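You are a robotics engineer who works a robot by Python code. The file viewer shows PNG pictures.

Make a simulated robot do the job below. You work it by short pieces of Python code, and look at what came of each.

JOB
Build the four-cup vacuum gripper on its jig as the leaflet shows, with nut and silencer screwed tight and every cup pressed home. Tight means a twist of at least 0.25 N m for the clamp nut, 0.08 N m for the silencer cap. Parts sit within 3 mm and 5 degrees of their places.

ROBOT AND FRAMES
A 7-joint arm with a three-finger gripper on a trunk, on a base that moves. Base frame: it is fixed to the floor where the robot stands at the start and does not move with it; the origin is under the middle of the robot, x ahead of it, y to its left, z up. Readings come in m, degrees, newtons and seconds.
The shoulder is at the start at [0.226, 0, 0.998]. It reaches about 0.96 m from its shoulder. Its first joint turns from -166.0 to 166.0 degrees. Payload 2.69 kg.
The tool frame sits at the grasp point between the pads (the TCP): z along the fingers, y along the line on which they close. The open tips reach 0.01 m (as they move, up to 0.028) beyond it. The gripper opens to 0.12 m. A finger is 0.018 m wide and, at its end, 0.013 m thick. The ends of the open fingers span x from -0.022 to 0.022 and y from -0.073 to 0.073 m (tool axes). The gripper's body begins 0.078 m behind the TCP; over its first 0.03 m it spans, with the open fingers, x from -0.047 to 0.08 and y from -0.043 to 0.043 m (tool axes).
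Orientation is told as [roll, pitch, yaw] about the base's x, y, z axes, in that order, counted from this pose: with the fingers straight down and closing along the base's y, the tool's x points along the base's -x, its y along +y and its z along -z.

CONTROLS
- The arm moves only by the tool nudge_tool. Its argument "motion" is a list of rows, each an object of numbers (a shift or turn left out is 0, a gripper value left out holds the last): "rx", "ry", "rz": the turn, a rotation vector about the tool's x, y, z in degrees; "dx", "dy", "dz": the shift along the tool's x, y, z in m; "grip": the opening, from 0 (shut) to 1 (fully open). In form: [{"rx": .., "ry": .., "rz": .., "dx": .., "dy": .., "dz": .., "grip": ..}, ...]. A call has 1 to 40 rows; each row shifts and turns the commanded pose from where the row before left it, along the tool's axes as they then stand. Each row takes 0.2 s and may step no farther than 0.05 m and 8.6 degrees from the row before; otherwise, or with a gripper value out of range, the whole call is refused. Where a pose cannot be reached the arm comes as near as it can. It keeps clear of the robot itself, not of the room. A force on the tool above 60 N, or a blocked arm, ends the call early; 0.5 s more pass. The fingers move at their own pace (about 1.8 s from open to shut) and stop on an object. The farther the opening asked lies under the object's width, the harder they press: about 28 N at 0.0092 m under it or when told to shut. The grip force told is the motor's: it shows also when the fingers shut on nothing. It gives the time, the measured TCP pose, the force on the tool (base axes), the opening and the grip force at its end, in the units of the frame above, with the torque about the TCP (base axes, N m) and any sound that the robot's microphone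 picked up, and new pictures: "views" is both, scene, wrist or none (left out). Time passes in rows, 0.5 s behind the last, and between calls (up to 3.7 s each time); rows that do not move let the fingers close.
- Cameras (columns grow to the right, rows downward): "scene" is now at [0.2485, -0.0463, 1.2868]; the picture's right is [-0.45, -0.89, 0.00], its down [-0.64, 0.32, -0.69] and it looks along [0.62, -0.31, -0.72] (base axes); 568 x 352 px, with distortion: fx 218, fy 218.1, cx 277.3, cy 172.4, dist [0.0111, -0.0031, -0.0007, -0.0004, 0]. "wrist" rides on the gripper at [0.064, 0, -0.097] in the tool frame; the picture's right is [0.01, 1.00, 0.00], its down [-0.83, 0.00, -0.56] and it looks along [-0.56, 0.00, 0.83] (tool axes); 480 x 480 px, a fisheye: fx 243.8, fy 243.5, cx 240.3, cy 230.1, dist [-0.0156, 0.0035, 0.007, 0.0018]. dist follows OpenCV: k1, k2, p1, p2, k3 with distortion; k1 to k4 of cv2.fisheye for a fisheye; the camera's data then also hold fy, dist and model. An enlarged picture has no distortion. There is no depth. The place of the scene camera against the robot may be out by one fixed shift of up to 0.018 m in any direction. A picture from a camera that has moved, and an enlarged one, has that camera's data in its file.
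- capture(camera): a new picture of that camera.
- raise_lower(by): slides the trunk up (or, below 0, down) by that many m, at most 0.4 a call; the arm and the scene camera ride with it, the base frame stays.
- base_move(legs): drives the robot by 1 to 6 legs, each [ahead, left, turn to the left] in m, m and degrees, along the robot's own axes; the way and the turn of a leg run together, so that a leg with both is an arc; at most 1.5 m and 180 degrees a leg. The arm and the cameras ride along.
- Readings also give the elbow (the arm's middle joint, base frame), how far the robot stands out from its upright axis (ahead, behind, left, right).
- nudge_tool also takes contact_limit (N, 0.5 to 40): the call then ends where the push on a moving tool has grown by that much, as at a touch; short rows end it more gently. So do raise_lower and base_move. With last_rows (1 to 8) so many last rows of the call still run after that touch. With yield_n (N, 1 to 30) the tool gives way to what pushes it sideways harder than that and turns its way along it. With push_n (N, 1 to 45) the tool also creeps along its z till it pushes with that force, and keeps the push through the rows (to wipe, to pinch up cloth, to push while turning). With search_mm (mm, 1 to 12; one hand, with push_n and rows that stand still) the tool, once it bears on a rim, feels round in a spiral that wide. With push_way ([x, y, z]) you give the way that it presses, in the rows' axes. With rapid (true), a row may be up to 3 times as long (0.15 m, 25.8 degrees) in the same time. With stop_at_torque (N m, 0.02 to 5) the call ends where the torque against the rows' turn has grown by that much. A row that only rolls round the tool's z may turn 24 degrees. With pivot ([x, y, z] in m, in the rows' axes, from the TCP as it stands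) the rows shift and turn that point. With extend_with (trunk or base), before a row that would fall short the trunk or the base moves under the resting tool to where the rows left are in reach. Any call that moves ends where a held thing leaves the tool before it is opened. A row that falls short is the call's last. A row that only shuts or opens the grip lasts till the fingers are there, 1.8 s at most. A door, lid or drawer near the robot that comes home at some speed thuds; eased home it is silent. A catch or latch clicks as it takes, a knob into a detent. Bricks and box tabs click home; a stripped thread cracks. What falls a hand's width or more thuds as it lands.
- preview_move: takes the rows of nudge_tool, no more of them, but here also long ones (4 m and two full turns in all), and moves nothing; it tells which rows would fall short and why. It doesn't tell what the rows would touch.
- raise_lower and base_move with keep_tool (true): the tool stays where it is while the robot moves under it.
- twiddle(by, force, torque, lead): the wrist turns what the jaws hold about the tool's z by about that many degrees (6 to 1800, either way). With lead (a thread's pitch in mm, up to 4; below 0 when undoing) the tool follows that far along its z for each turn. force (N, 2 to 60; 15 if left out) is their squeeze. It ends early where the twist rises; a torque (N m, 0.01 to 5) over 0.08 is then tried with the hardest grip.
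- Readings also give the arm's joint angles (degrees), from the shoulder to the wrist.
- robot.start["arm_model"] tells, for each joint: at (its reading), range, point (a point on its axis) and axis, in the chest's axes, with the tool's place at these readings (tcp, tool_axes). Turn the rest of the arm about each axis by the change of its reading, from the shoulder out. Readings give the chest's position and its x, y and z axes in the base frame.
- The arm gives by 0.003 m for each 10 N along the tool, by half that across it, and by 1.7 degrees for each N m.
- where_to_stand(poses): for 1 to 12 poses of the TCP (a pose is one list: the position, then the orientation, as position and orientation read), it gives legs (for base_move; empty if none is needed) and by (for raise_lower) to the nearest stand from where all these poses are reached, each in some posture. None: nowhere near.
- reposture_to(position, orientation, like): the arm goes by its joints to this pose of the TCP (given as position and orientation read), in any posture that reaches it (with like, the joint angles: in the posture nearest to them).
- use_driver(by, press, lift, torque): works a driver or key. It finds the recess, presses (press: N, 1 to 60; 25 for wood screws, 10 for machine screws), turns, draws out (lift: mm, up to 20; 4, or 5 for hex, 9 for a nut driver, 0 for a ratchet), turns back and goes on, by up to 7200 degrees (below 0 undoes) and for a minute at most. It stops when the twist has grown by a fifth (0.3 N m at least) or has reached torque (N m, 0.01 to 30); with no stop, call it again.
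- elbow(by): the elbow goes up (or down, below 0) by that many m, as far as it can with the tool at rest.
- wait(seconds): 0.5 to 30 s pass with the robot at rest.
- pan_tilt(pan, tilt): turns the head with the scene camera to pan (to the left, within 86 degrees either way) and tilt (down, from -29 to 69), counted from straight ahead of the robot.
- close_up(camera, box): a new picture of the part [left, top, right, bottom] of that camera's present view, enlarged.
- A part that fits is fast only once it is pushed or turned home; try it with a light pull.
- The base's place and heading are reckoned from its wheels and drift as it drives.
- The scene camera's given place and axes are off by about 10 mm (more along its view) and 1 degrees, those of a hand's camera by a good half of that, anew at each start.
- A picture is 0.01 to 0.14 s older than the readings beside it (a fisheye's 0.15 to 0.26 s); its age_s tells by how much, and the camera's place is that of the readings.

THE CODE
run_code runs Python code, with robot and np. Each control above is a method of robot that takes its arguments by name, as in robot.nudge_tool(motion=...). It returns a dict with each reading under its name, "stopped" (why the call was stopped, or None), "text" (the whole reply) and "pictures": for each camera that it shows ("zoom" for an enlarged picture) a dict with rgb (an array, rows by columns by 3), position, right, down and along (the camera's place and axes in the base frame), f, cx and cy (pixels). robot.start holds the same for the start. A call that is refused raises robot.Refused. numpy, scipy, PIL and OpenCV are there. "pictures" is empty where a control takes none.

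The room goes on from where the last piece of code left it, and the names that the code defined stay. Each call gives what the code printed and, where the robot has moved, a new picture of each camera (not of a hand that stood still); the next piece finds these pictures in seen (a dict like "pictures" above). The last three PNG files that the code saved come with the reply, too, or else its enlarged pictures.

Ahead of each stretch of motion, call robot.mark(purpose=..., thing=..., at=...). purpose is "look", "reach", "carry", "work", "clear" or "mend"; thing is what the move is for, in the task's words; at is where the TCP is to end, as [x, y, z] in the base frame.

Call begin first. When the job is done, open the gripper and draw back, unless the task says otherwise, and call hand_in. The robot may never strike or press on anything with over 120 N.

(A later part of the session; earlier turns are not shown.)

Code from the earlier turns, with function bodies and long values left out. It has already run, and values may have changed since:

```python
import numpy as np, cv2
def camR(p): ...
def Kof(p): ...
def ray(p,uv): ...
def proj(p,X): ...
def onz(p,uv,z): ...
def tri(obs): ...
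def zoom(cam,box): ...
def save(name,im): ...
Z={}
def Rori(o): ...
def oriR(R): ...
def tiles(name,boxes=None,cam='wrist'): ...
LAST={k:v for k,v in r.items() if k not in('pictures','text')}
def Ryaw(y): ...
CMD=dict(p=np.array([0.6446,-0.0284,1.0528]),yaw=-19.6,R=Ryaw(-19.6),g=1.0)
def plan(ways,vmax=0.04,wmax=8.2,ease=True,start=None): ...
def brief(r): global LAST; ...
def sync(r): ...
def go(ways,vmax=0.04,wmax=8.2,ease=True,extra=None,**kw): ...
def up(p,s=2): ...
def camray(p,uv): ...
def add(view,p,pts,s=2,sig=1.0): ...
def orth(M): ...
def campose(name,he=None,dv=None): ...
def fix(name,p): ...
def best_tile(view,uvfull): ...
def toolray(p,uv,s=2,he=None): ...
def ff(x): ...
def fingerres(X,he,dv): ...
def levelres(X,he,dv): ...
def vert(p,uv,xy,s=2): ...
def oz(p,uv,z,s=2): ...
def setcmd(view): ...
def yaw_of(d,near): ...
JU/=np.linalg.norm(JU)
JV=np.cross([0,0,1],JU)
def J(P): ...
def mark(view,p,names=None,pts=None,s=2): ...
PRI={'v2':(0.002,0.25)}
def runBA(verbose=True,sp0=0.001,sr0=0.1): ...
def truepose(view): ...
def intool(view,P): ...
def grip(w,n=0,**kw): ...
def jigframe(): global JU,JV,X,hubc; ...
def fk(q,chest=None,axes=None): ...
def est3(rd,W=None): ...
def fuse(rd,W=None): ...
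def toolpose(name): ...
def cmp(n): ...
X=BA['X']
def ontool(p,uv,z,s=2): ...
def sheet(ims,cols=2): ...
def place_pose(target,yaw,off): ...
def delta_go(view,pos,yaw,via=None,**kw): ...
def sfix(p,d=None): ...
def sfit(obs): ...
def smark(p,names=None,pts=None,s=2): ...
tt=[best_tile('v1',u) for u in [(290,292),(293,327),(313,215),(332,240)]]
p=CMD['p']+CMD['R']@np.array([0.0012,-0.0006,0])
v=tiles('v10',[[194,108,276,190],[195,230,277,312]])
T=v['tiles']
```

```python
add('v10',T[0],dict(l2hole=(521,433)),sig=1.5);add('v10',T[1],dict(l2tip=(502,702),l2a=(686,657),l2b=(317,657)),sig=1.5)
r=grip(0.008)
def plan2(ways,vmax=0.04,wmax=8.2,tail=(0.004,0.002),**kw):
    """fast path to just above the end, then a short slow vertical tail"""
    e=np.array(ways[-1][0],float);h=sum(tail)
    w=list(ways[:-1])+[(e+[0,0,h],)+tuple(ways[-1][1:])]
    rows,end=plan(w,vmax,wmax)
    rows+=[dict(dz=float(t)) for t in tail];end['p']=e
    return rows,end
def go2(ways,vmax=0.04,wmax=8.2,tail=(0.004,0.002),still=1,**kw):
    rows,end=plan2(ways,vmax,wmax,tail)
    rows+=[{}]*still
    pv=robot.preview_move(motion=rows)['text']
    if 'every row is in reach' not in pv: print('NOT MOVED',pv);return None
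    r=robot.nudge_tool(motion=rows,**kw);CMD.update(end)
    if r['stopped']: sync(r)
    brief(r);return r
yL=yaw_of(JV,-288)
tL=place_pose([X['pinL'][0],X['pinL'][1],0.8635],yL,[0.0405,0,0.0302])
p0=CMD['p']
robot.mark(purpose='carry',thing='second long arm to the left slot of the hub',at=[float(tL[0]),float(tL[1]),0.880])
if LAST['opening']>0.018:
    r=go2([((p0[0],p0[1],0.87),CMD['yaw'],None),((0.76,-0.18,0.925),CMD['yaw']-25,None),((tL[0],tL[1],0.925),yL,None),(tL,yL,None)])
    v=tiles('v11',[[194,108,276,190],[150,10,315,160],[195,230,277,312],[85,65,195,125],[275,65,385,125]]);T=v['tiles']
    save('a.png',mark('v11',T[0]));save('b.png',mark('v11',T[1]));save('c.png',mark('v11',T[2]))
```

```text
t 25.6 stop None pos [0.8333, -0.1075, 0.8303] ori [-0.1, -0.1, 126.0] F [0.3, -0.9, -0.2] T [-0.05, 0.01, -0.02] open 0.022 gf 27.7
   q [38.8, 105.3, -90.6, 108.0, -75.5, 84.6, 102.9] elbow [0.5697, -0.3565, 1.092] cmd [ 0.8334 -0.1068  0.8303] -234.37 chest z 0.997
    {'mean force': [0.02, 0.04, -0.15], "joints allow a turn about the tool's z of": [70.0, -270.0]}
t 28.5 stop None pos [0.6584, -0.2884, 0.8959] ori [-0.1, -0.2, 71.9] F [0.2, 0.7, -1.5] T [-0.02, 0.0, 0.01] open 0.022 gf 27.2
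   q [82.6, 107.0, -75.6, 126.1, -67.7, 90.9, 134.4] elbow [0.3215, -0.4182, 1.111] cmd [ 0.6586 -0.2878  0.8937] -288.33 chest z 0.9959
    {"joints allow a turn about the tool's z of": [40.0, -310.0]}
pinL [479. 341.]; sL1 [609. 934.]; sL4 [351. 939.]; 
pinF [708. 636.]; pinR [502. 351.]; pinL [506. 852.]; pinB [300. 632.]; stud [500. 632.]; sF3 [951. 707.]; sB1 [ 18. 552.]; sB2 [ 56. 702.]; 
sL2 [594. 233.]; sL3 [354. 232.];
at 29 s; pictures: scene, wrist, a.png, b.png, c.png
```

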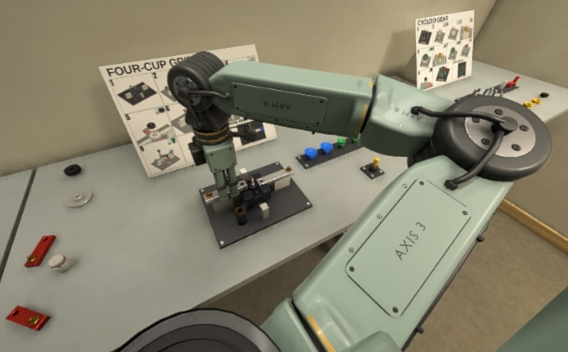

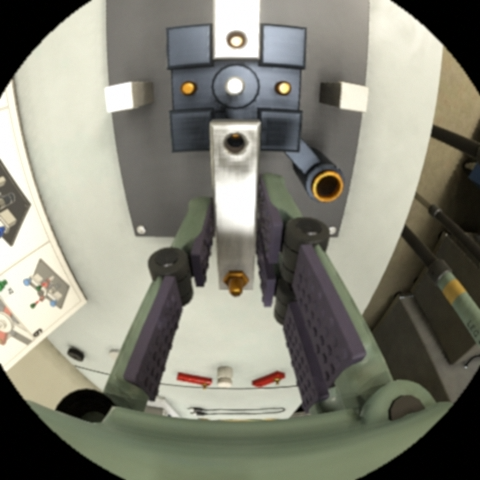

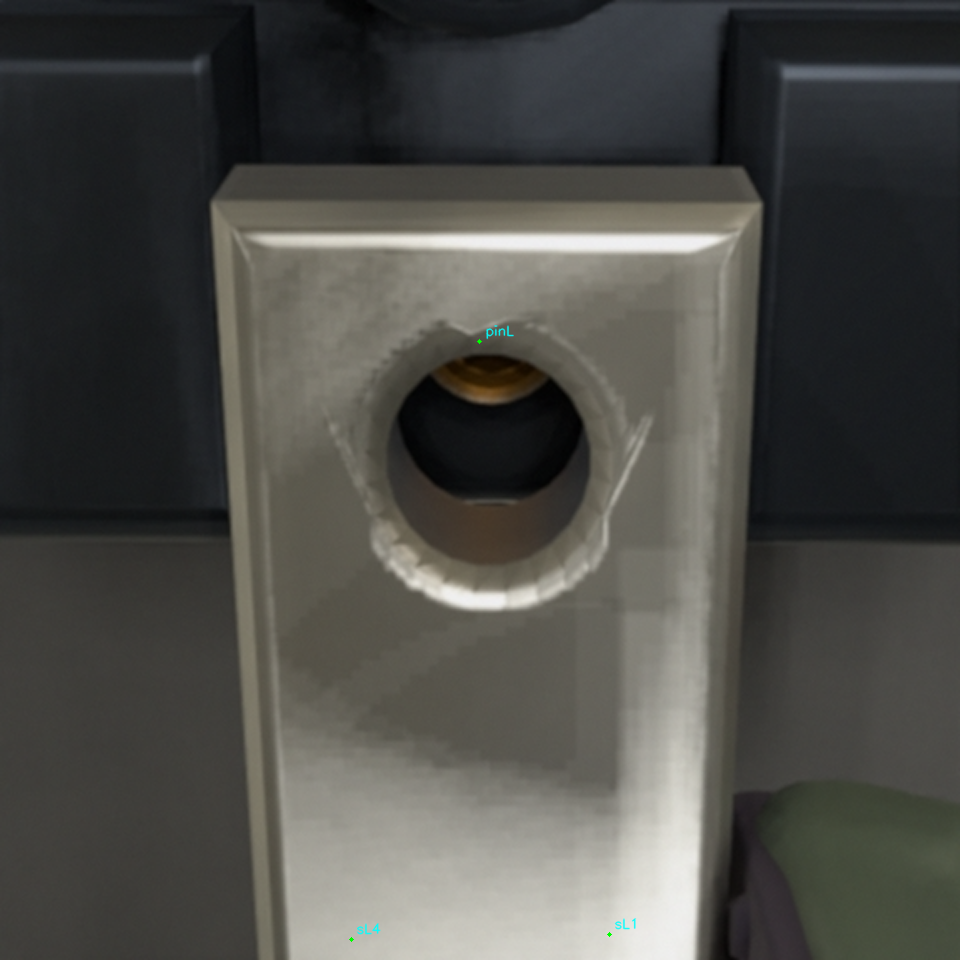

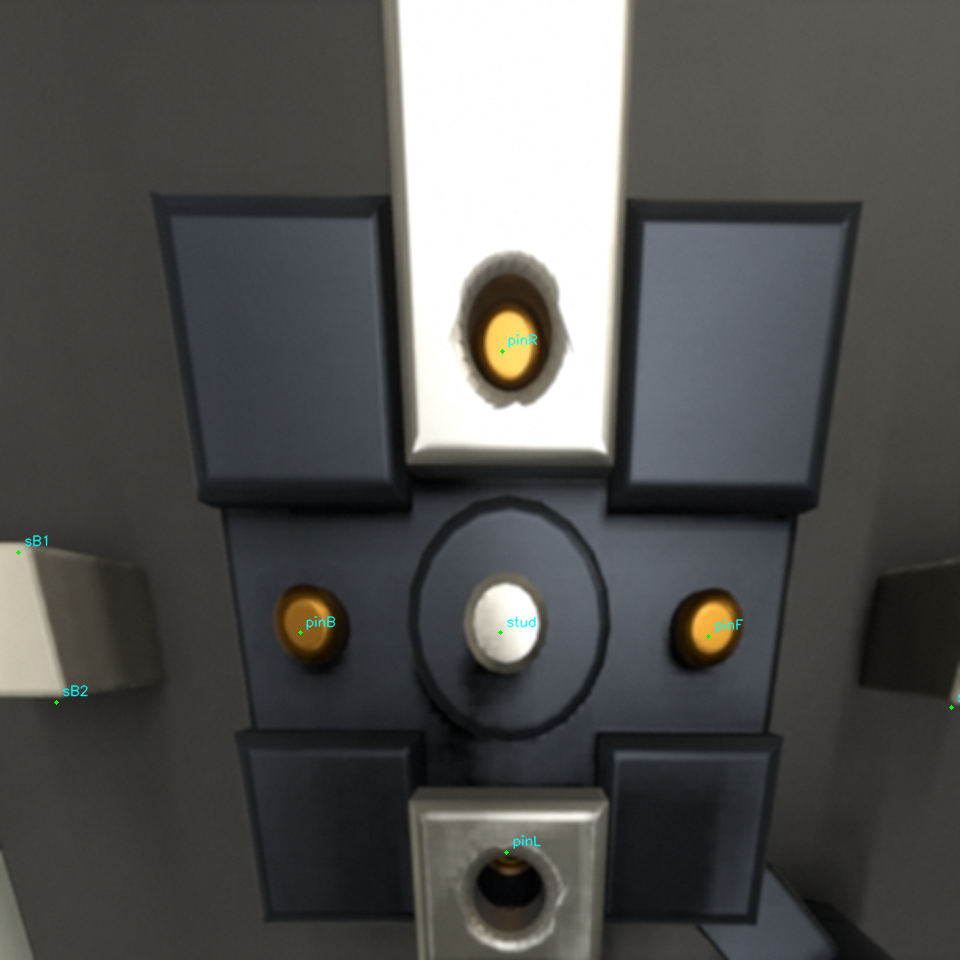

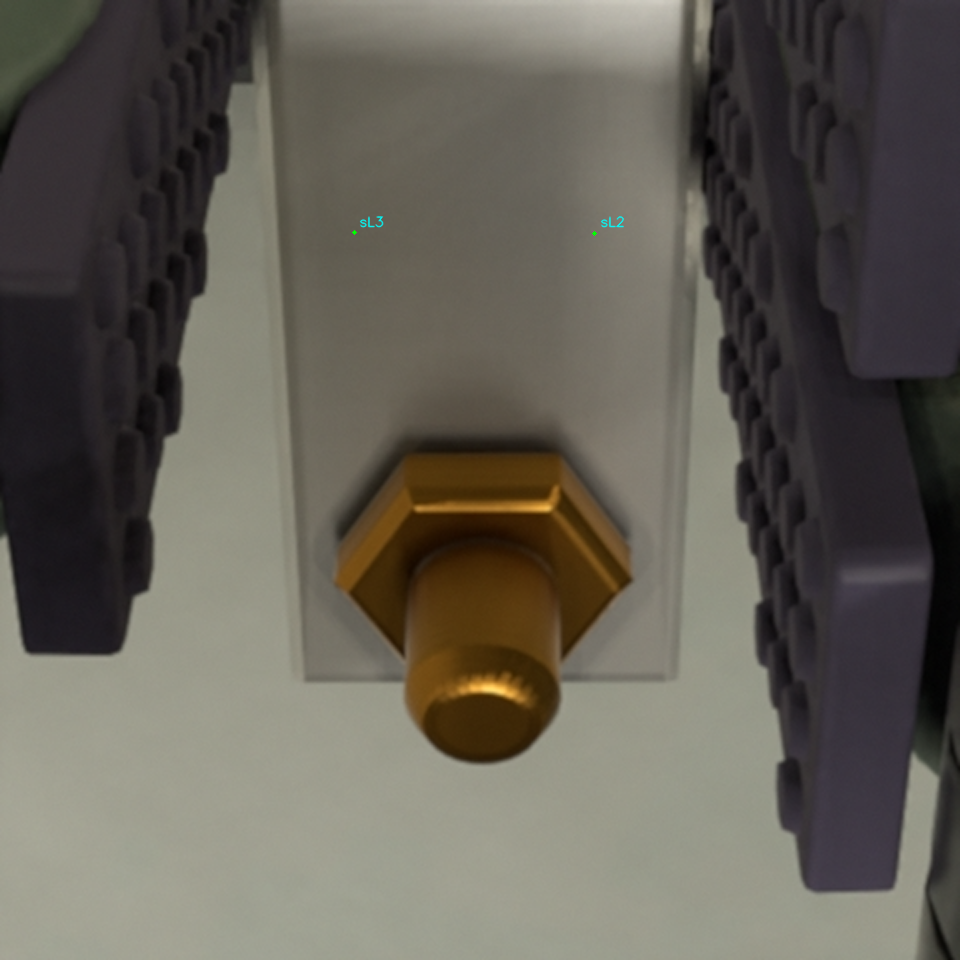

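```python
add('v11',T[1],dict(pinF=(713,626),pinR=(511,343),pinB=(306,622),stud=(505,624)))
T.append(zoom('wrist',[295,150,360,215]));T.append(zoom('wrist',[120,210,165,255]));T.append(zoom('wrist',[55,335,95,375]));T.append(zoom('wrist',[310,210,355,255]))
save('a.png',mark('v11',T[3]));save('b.png',mark('v11',T[4]));save('c.png',sheet([mark('v11',T[i],s=1) for i in (5,6,7,8)]))
```

```text
pinB [885. 560.]; sB1 [465. 440.]; sB2 [521. 664.]; sB3 [324. 662.]; sB4 [252. 438.]; 
pinF [ 70. 550.]; sF1 [725. 431.]; sF2 [656. 664.]; sF3 [453. 663.]; sF4 [506. 431.]; 
tube [215. 306.]; 
scBL [228. 238.]; 

scFL [224. 242.];
at 29 s; pictures: a.png, b.png, c.png
```

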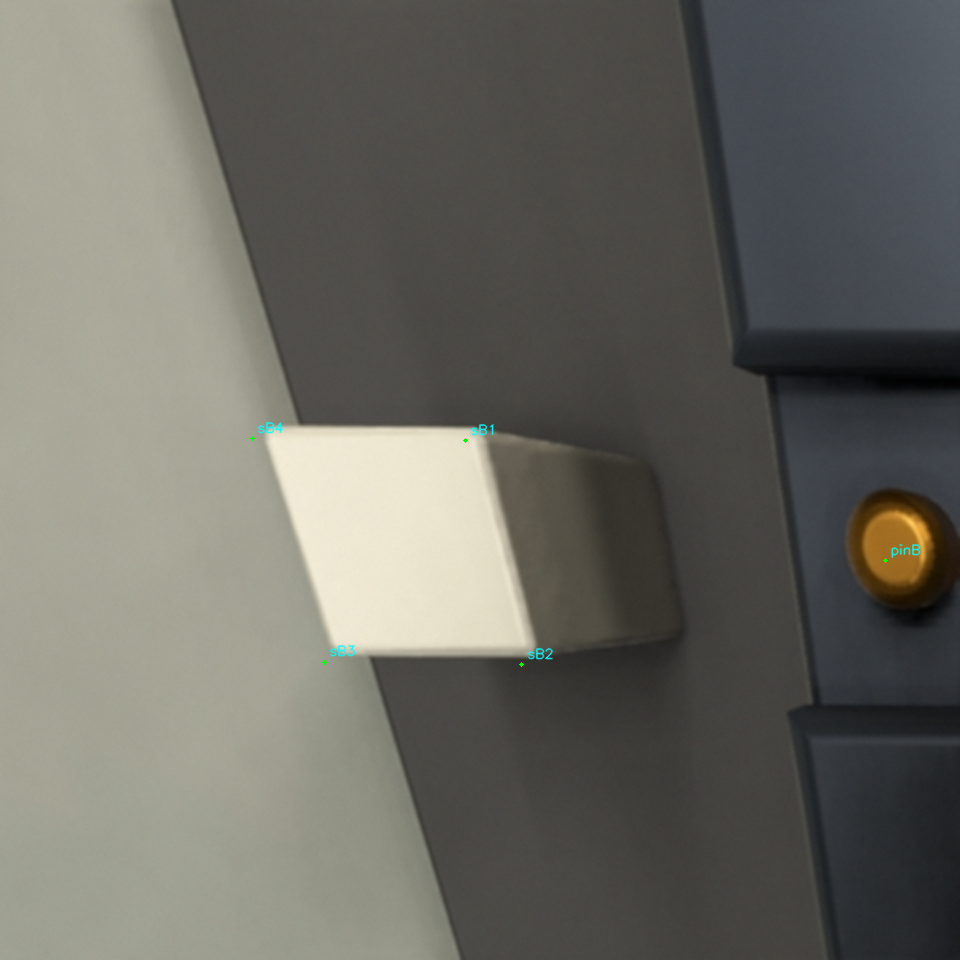

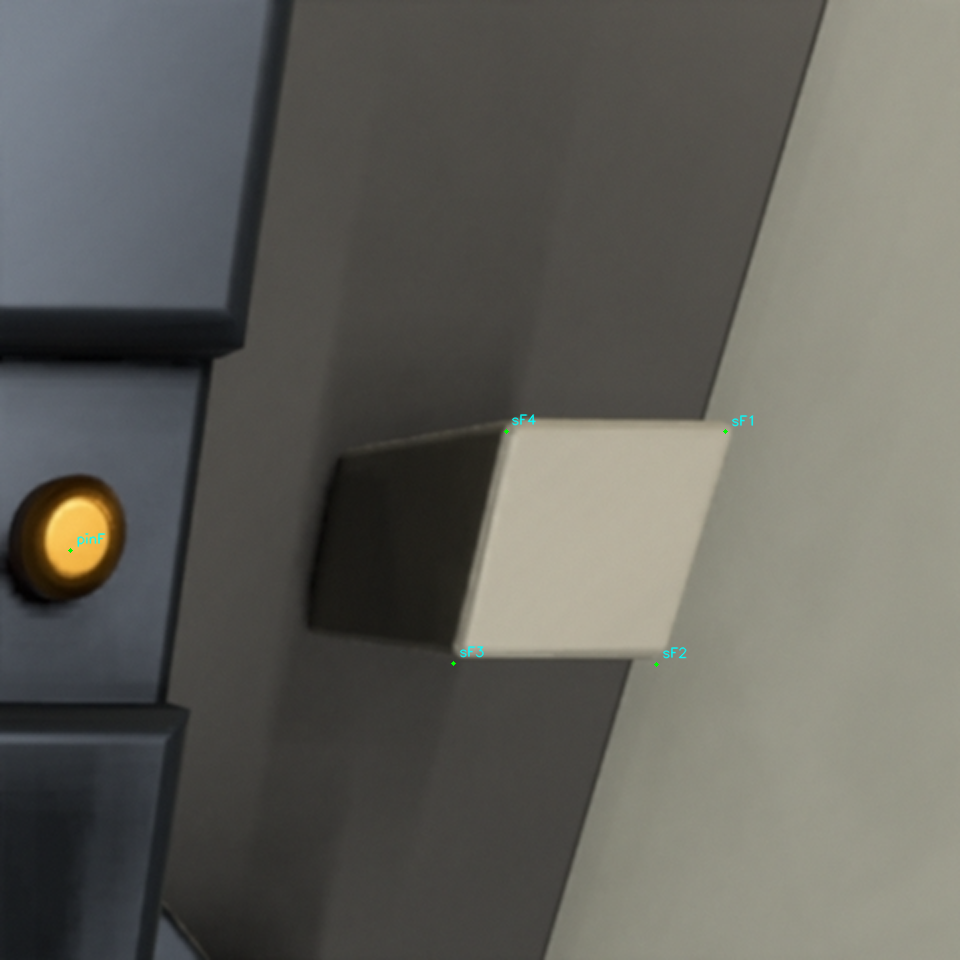

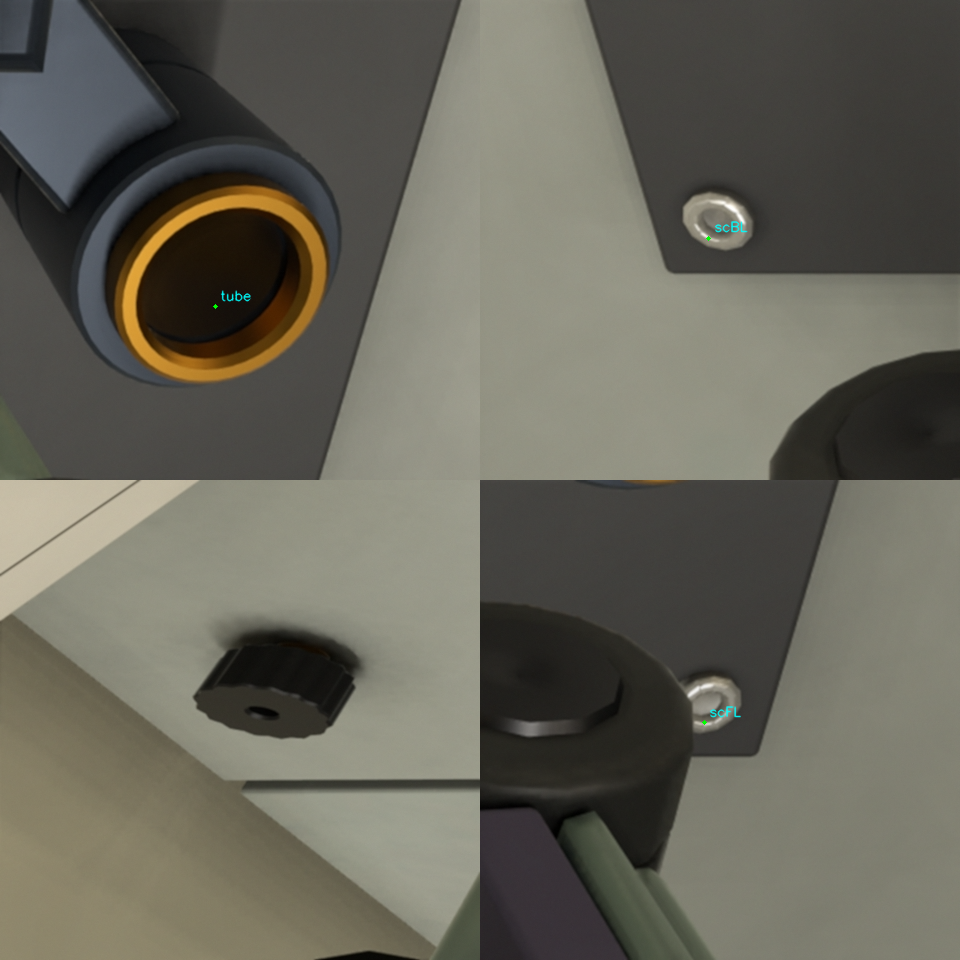

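```python
add('v11',T[3],dict(sB1=(481,431),sB2=(535,654),sB3=(335,652),sB4=(265,429)),sig=1.5)
add('v11',T[4],dict(sF1=(731,424),sF2=(662,657),sF3=(456,655),sF4=(510,422)),sig=1.5)
add('v11',T[5],dict(tube=(221,285)),s=1,sig=1.5);add('v11',T[6],dict(scBL=(237,221)),s=1);add('v11',T[7],dict(nut=(262,232)),s=1);add('v11',T[8],dict(scFL=(228,224)),s=1,sig=2)
runBA(['nut','wash','tube','pinL','pinR','pinF','pinB','stud','sF1'],sp0=0.0006,sr0=0.07);jigframe();cmp('v11');cmp('v10')
print('pin',intool('v11',X['pinL']))
def barpose(pa,uva,pb,uvb,L=0.080,dz=0.013):
    from scipy.optimize import brentq
    f=lambda z: np.linalg.norm((ontool(pa,uva,z)-ontool(pb,uvb,z-dz))[:2])-L
    z=brentq(f,0.0,0.05);return ontool(pa,uva,z),ontool(pb,uvb,z-dz)
LL=np.linalg.norm((X['l2hole']-X['l2tip'])[:2]);print(LL,X['l2tip'][2]-X['l2hole'][2])
h,b=barpose(T[0],(489,460),T[2],(482,724),L=LL);print(h,b,np.degrees(np.arctan2((h-b)[1],(h-b)[0])))
p,R=truepose('v11');print('slot dir in tool', np.degrees(np.arctan2((R.T@-JV)[1],(R.T@-JV)[0])))
print(J(X['tube']))
```

```text
rms 0.47 he mm [-1.37  1.13  9.94] +- [0.24 0.22 0.5 ] deg [-0.441  0.626  0.055] +- [0.052 0.059 0.077]
  v2 [-0.12  0.31  0.01] [-0.021  0.038  0.033]
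  v3b [ 0.28 -0.64 -0.37] [0.007 0.013 0.01 ]
  v4 [-0.16  0.02 -0.33] [ 0.022  0.022 -0.002]
  v5 [ 0.08 -0.18 -0.04] [-0.008  0.007 -0.021]
  v6 [-0.18  0.13  0.12] [-0.003 -0.024 -0.01 ]
  v9 [-0.88 -0.76  3.76] [ 0.088 -0.035  0.145]
  v10 [ 0.19 -0.12 -0.57] [-0.007  0.    -0.009]
  v11 [0.34 0.4  1.46] [ 0.046 -0.055 -0.008]
  outliers []
   nut [ 1.0978 -0.0462  0.8159] [1.2 0.7 1. ]
   wash [ 0.9701 -0.0287  0.8154] [0.7 0.6 0.9]
   tube [ 0.6032 -0.2796  0.8551] [0.3 0.4 0.7]
   pinL [ 0.6456 -0.3263  0.8575] [0.3 0.3 0.7]
   pinR [ 0.6305 -0.372   0.8575] [0.4 0.4 0.7]
   pinF [ 0.6153 -0.3416  0.8576] [0.3 0.3 0.7]
   pinB [ 0.6608 -0.3567  0.8575] [0.3 0.4 0.7]
   stud [ 0.6381 -0.3491  0.8842] [0.3 0.3 0.7]
   sF1 [ 0.5643 -0.3329  0.8489] [0.4 0.4 0.7]
v11 [ 0.6585 -0.2869  0.8966] [-0.11 -0.3  71.84] (array([-0.1, -1.5, -0.7]), array([-0.09,  0.04,  0.06])) (array([-0.5, -0.5, -1.9]), array([0.03, 0.07, 0.02])) (array([-0.4,  0.9, -1.3]), array([-0.16,  0.04, -0.06]))
v10 [ 0.8326 -0.1055  0.8314] [ -0.03  -0.09 125.92] (array([ 0.4, -0.5,  0.8]), array([ 0.05, -0.05,  0.08])) (array([ 0.3, -0.2,  1.2]), array([-0.01,  0.05, -0.01])) (array([-1.7,  1.5, -0.8]), array([ 0.  , -0.05, -0.02]))
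pin [0.0417 0.0001 0.0389]
0.08013146340552753 0.012987216730414364
[ 0.0397 -0.      0.0192] [-0.0404 -0.0001  0.0062] 0.074363491231135
slot dir in tool 0.17281587021349687
[-0.0549  0.0551  0.8551]
at 29 s; pictures: none, as the robot has not moved
```

```python
def tgo(dx=0,dy=0,dz=0,dyaw=0,via=None,vmax=0.003,still=2,**kw):
    """shift in tool axes (dz>0 is down), sideways part first if via is given"""
    d=CMD['R']@np.array([dx,dy,0.]);d[2]=-dz
    ways=[]
    if via is not None: ways.append((CMD['p']+[d[0],d[1],d[2]*via],CMD['yaw']+dyaw,None))
    ways.append((CMD['p']+d,CMD['yaw']+dyaw,None))
    p0=CMD['p'].copy();R=CMD['R'].copy()
    rows,end=plan(ways,vmax,8.2,False);rows+=[{}]*still
    r=robot.nudge_tool(motion=rows,**kw);CMD.update(end)
    if r['stopped']: CMD['p'][2]=fuse(r)[0][2]
    brief(r);print('   fused',fuse(r)[0]);return r
r=tgo(dx=0.002,dy=0.0001,dz=0.0062,dyaw=-0.1,via=0.4)
v=tiles('v12',[[194,108,276,190]]);T=v['tiles']
save('a.png',mark('v12',T[0]))
```

```text
t 29.6 stop None pos [0.6576, -0.2902, 0.8875] ori [-0.1, -0.2, 71.9] F [0.2, 0.5, -0.5] T [-0.02, -0.01, 0.0] open 0.022 gf 27.3
   q [82.6, 105.9, -76.3, 126.6, -69.0, 90.8, 134.6] elbow [0.3205, -0.4231, 1.1047] cmd [ 0.6579 -0.2897  0.8875] -288.43 chest z 0.9978
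    {'mean force': [-0.21, 0.35, -1.11], "joints allow a turn about the tool's z of": [40.0, -310.0]}
   fused [ 0.6576 -0.289   0.8883]
pinL [485. 390.];
at 30 s; pictures: scene, wrist, a.png
```

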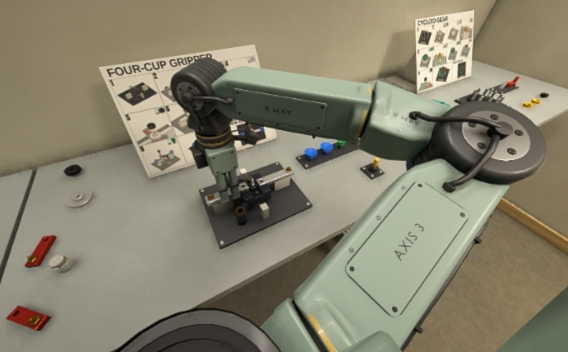

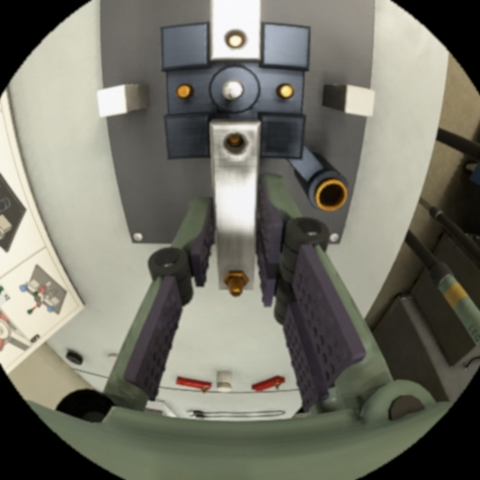

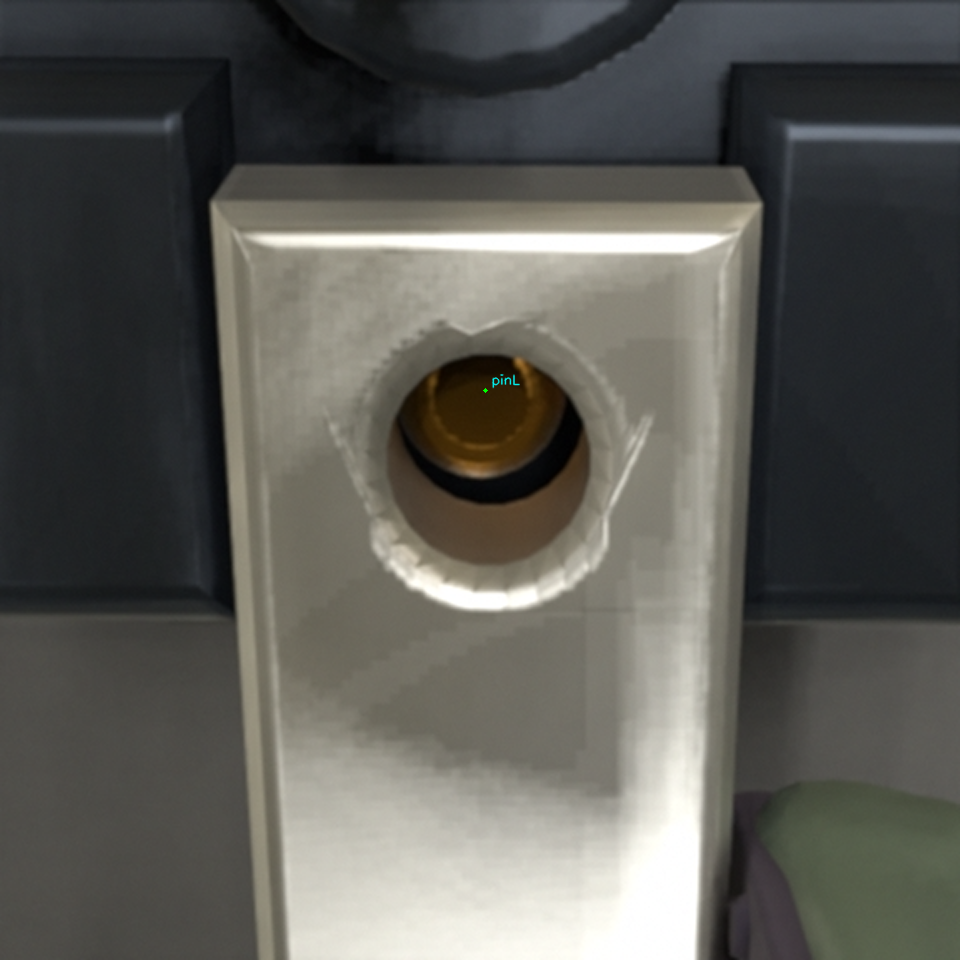

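```python
r=tgo(dy=-0.0004,dz=0.0105,via=0.1,vmax=0.002,contact_limit=7,still=1)
v=tiles('v13',[[194,108,276,190]]);T=v['tiles']
save('a.png',mark('v13',T[0]));Z['s13']=zoom('scene',[195,150,305,225]);save('b.png',up(Z['s13']))
```

```text
t 31.6 stop stopped in row 7: the force on the tool changed by as much as was asked; the commanded pose now lies on the row's line, as far along as the tool got pos [0.6587, -0.2901, 0.8803] ori [0.1, -0.1, 71.5] F [-1.2, -0.4, 0.9] T [0.03, -0.01, -0.02] open 0.022 gf 27.7
   q [82.3, 105.8, -77.6, 126.7, -69.9, 90.2, 135.1] elbow [0.3218, -0.4233, 1.1026] cmd [ 0.6583 -0.2898  0.8806] -288.43 chest z 0.9977
    {"joints allow a turn about the tool's z of": [40.0, -310.0], 'stopped in row 7': "the force on the tool changed by as much as was asked; the commanded pose now lies on the row's line, as far along as the tool got"}
   fused [ 0.6586 -0.2898  0.8806]
pinL [510. 449.];
at 32 s; pictures: scene, wrist, a.png, b.png
```

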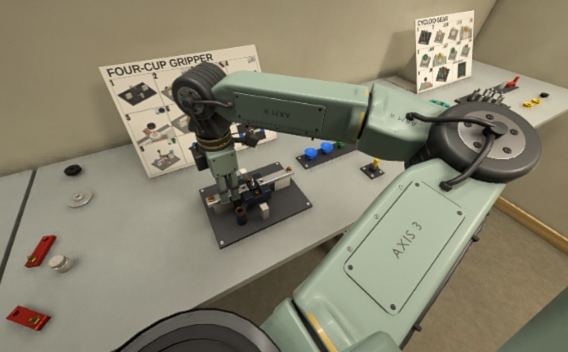

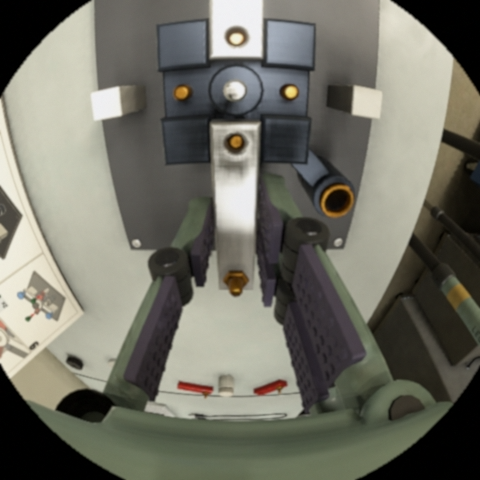

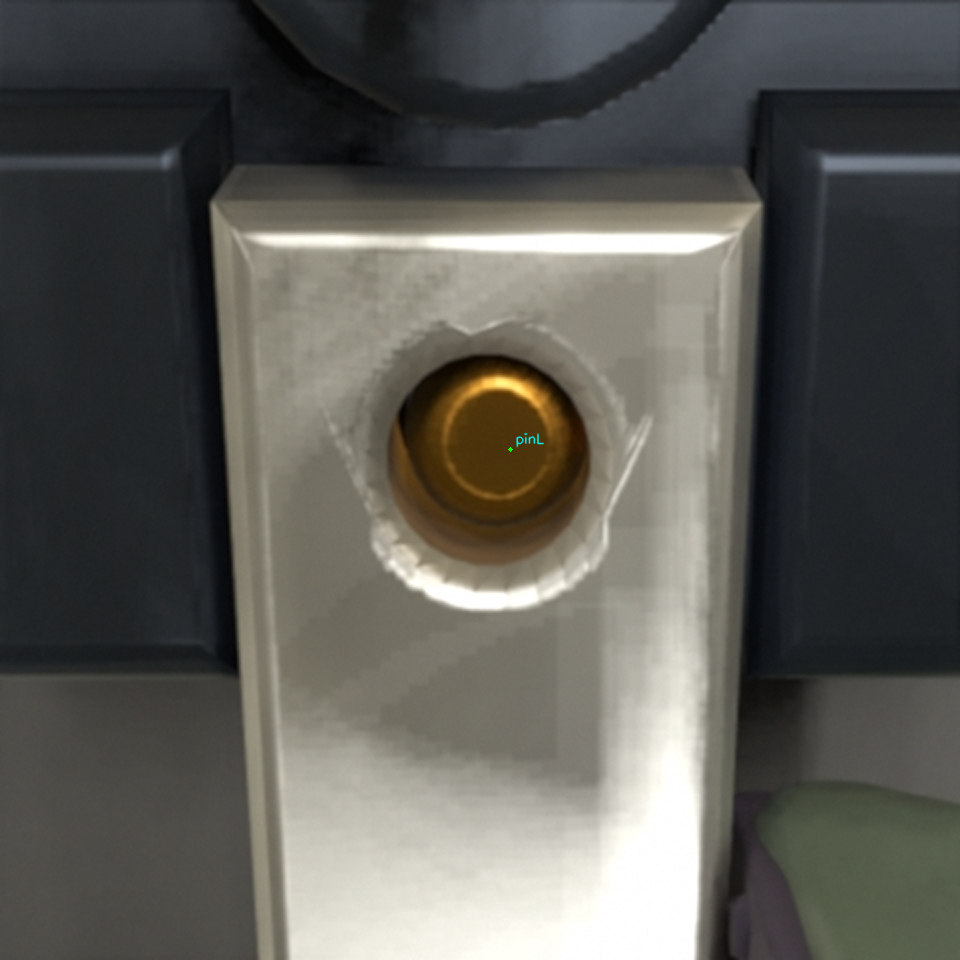

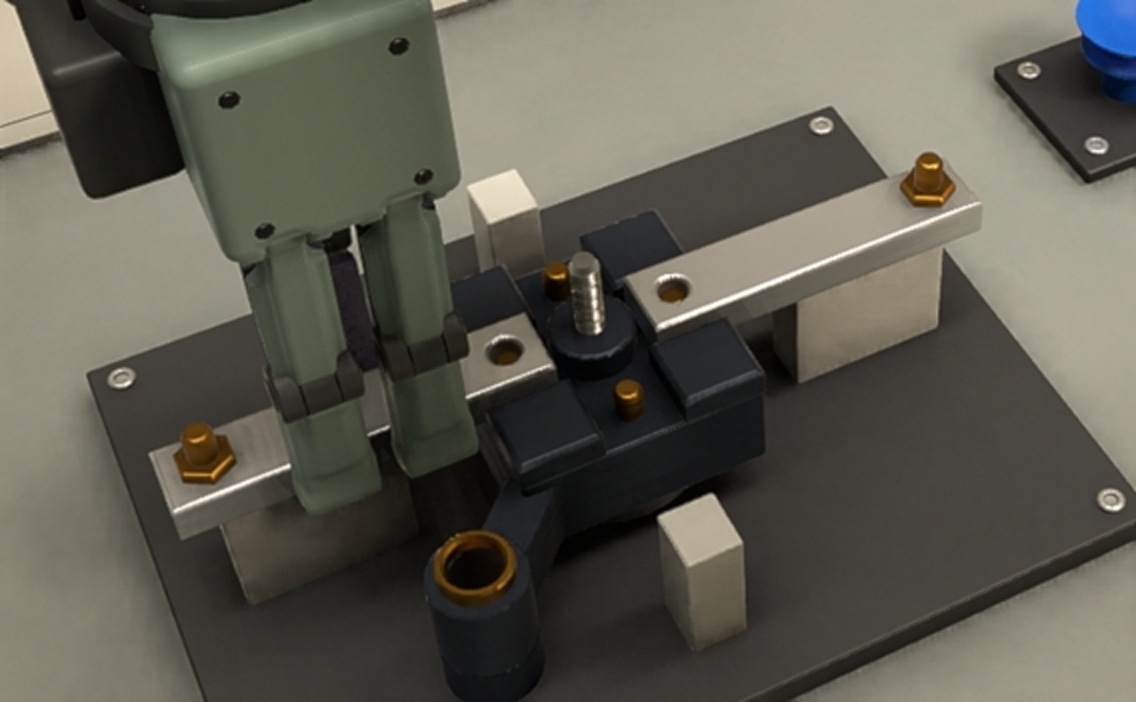

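```python
robot.mark(purpose='clear',thing='second long arm',at=[0.658,-0.290,0.92])
r=grip(0.036)
def bargrasp(h,t,near,off=0.039):
    d=(t-h)[:2];d/=np.linalg.norm(d);return np.r_[h[:2]+d*off,0.8305],yaw_of(d,near)
g,yg=bargrasp(X['r1hole'],X['r1tip'],-220);print(g,yg,np.linalg.norm((X['r1hole']-X['r1tip'])[:2]))
p0=CMD['p']
robot.mark(purpose='reach',thing='first red arm',at=[float(x) for x in g])
r=go2([((p0[0],p0[1],0.918),CMD['yaw'],None),((g[0]-0.02,g[1]-0.04,0.90),yg,0.038/0.12),((g[0],g[1],0.875),yg,None),(g,yg,None)],tail=(0.007,0.004,0.002),still=1)
v=tiles('v14',[[194,108,276,190],[195,180,277,262]]);T=v['tiles']
save('a.png',mark('v14',T[0]));save('b.png',mark('v14',T[1]))
```

```text
t 32.1 stop None pos [0.6588, -0.29, 0.8803] ori [0.1, -0.1, 71.5] F [-0.9, -0.3, 1.2] T [0.02, 0.0, -0.02] open 0.0364 gf 0.1
   q [82.3, 105.7, -77.6, 126.7, -69.9, 90.2, 135.1] elbow [0.3218, -0.4233, 1.1026] cmd [ 0.6583 -0.2898  0.8806] -288.43 chest z 0.9978
    {'mean force': [-0.49, 0.03, 0.38], "joints allow a turn about the tool's z of": [40.0, -310.0]}
[0.8533 0.079  0.8305] -216.66250849293652 0.04653977888057936
t 36.1 stop None pos [0.8533, 0.0796, 0.8312] ori [0.0, -0.3, 143.1] F [0.0, -0.6, 0.1] T [-0.02, 0.01, -0.02] open 0.0379 gf 0.0
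   q [12.6, 102.6, -91.1, 98.3, -77.3, 87.1, 102.5] elbow [0.6732, -0.2344, 1.0774] cmd [0.8533 0.079  0.8305] -216.66 chest z 0.9997
    {"joints allow a turn about the tool's z of": [70.0, -270.0]}
r1hole [512. 462.]; r1c [784. 230.]; r1d [241. 210.]; 
r1tip [505. 775.]; r1a [728. 804.]; r1b [280. 791.];
at 36 s; pictures: scene, wrist, a.png, b.png
```

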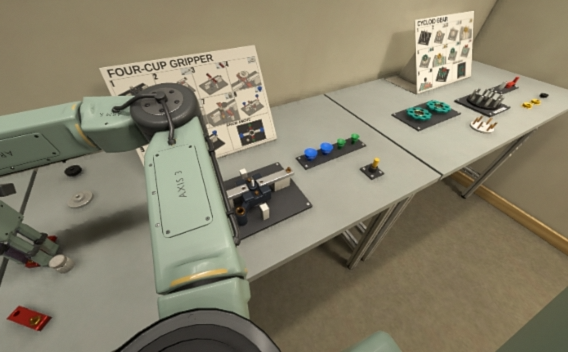

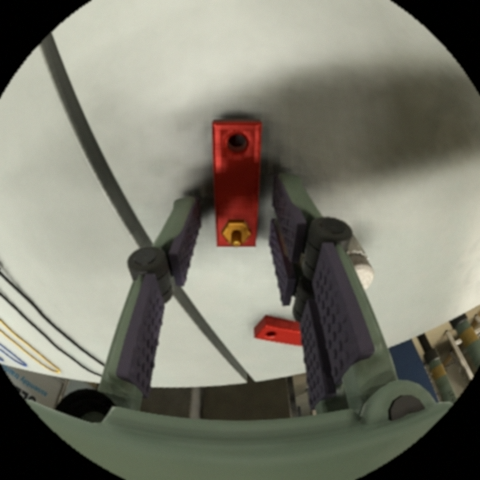

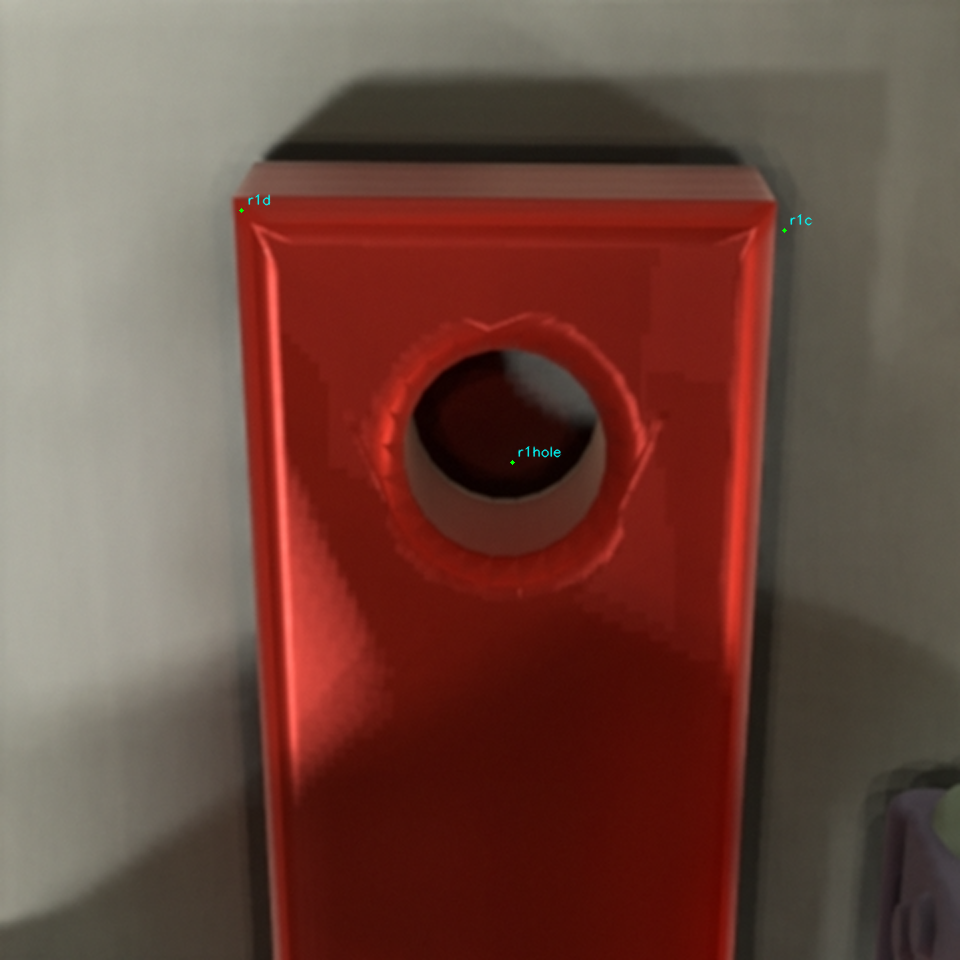

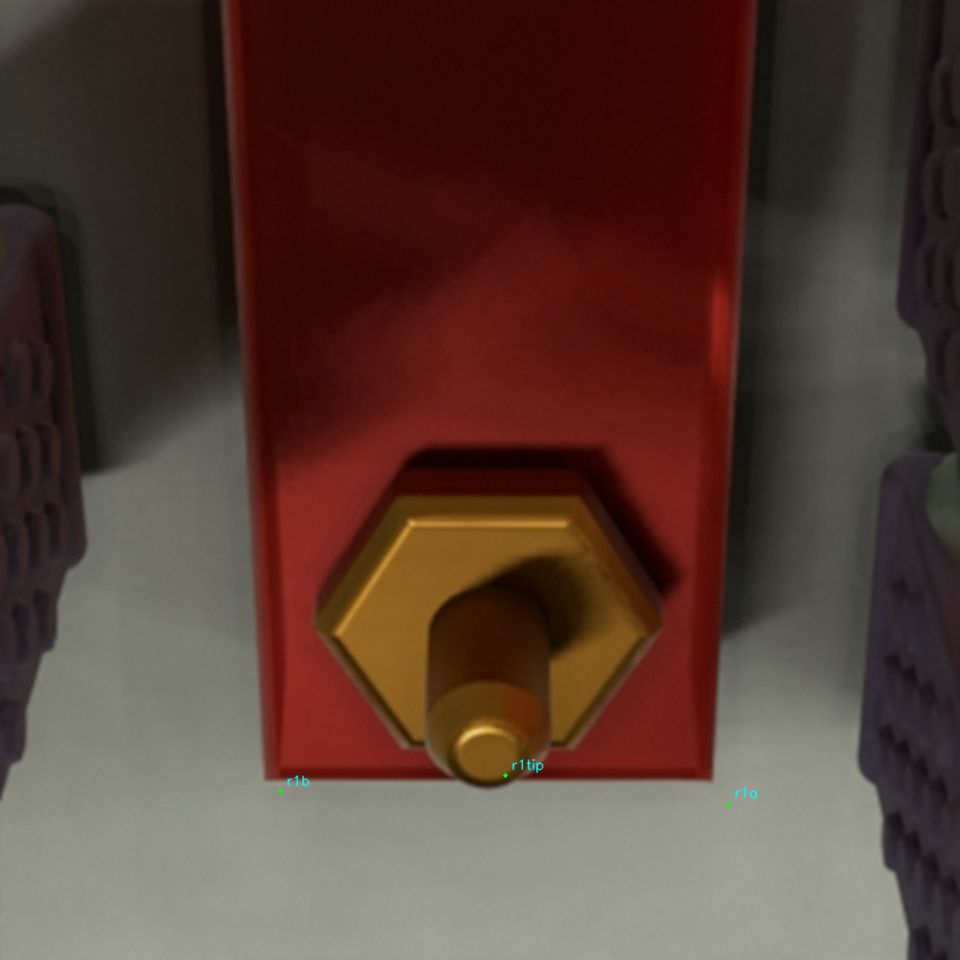

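```python
h,b=barpose(T[0],(505,453),T[1],(487,755),L=0.0465,dz=0.013);print(h,b)
r=grip(0.008)
yF=yaw_of(-JU,-200)
tF=place_pose([X['pinF'][0],X['pinF'][1],0.8635],yF,[h[0],0,0.0302])
p0=CMD['p']
robot.mark(purpose='carry',thing='first red arm to the front slot of the hub',at=[float(tF[0]),float(tF[1]),0.880])
if LAST['opening']>0.018:
    r=go2([((p0[0],p0[1],0.875),CMD['yaw'],None),((0.75,-0.075,0.928),CMD['yaw']+7,None),((tF[0],tF[1],0.928),yF,None),(tF,yF,None)],tail=(0.006,0.003,0.0015),still=1)
    v=tiles('v15',[[194,108,276,190],[150,10,315,160],[195,180,277,262],[20,60,130,130],[345,60,455,130]]);T=v['tiles']
    save('a.png',mark('v15',T[0]));save('b.png',mark('v15',T[1]));save('c.png',mark('v15',T[2]))
```

```text
[0.0395 0.0006 0.0212] [-0.007   0.0003  0.0082]
t 37.1 stop None pos [0.8533, 0.0795, 0.8311] ori [0.0, -0.5, 143.1] F [-0.1, -0.7, -0.3] T [0.0, -0.02, -0.02] open 0.0219 gf 27.2
   q [12.7, 102.6, -91.1, 98.4, -77.3, 87.1, 102.5] elbow [0.674, -0.2369, 1.0756] cmd [0.8533 0.079  0.8305] -216.66 chest z 0.9996
    {'mean force': [0.13, 0.24, 0.22], "joints allow a turn about the tool's z of": [70.0, -270.0]}
t 41.2 stop None pos [0.5781, -0.3298, 0.895] ori [0.2, -0.2, 161.6] F [-0.3, 0.1, -0.1] T [0.02, 0.0, -0.04] open 0.0219 gf 28.0
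   q [97.0, 99.9, -71.0, 131.8, -69.9, 97.5, 36.5] elbow [0.2302, -0.4098, 1.07] cmd [ 0.5778 -0.3292  0.8937] -198.33 chest z 1.0007
    {"joints allow a turn about the tool's z of": [70.0, -210.0]}
pinF [498. 370.]; sF3 [372. 957.]; sF4 [635. 954.]; 
pinF [513. 862.]; pinR [715. 647.]; pinL [307. 647.]; pinB [510. 369.]; stud [510. 649.]; sL1 [ 64. 712.]; sL4 [ 25. 568.]; sR2 [949. 717.]; 
sF1 [633. 406.]; sF2 [351. 409.]; sF3 [340. 122.]; sF4 [639. 119.];
at 41 s; pictures: scene, wrist, a.png, b.png, c.png
```

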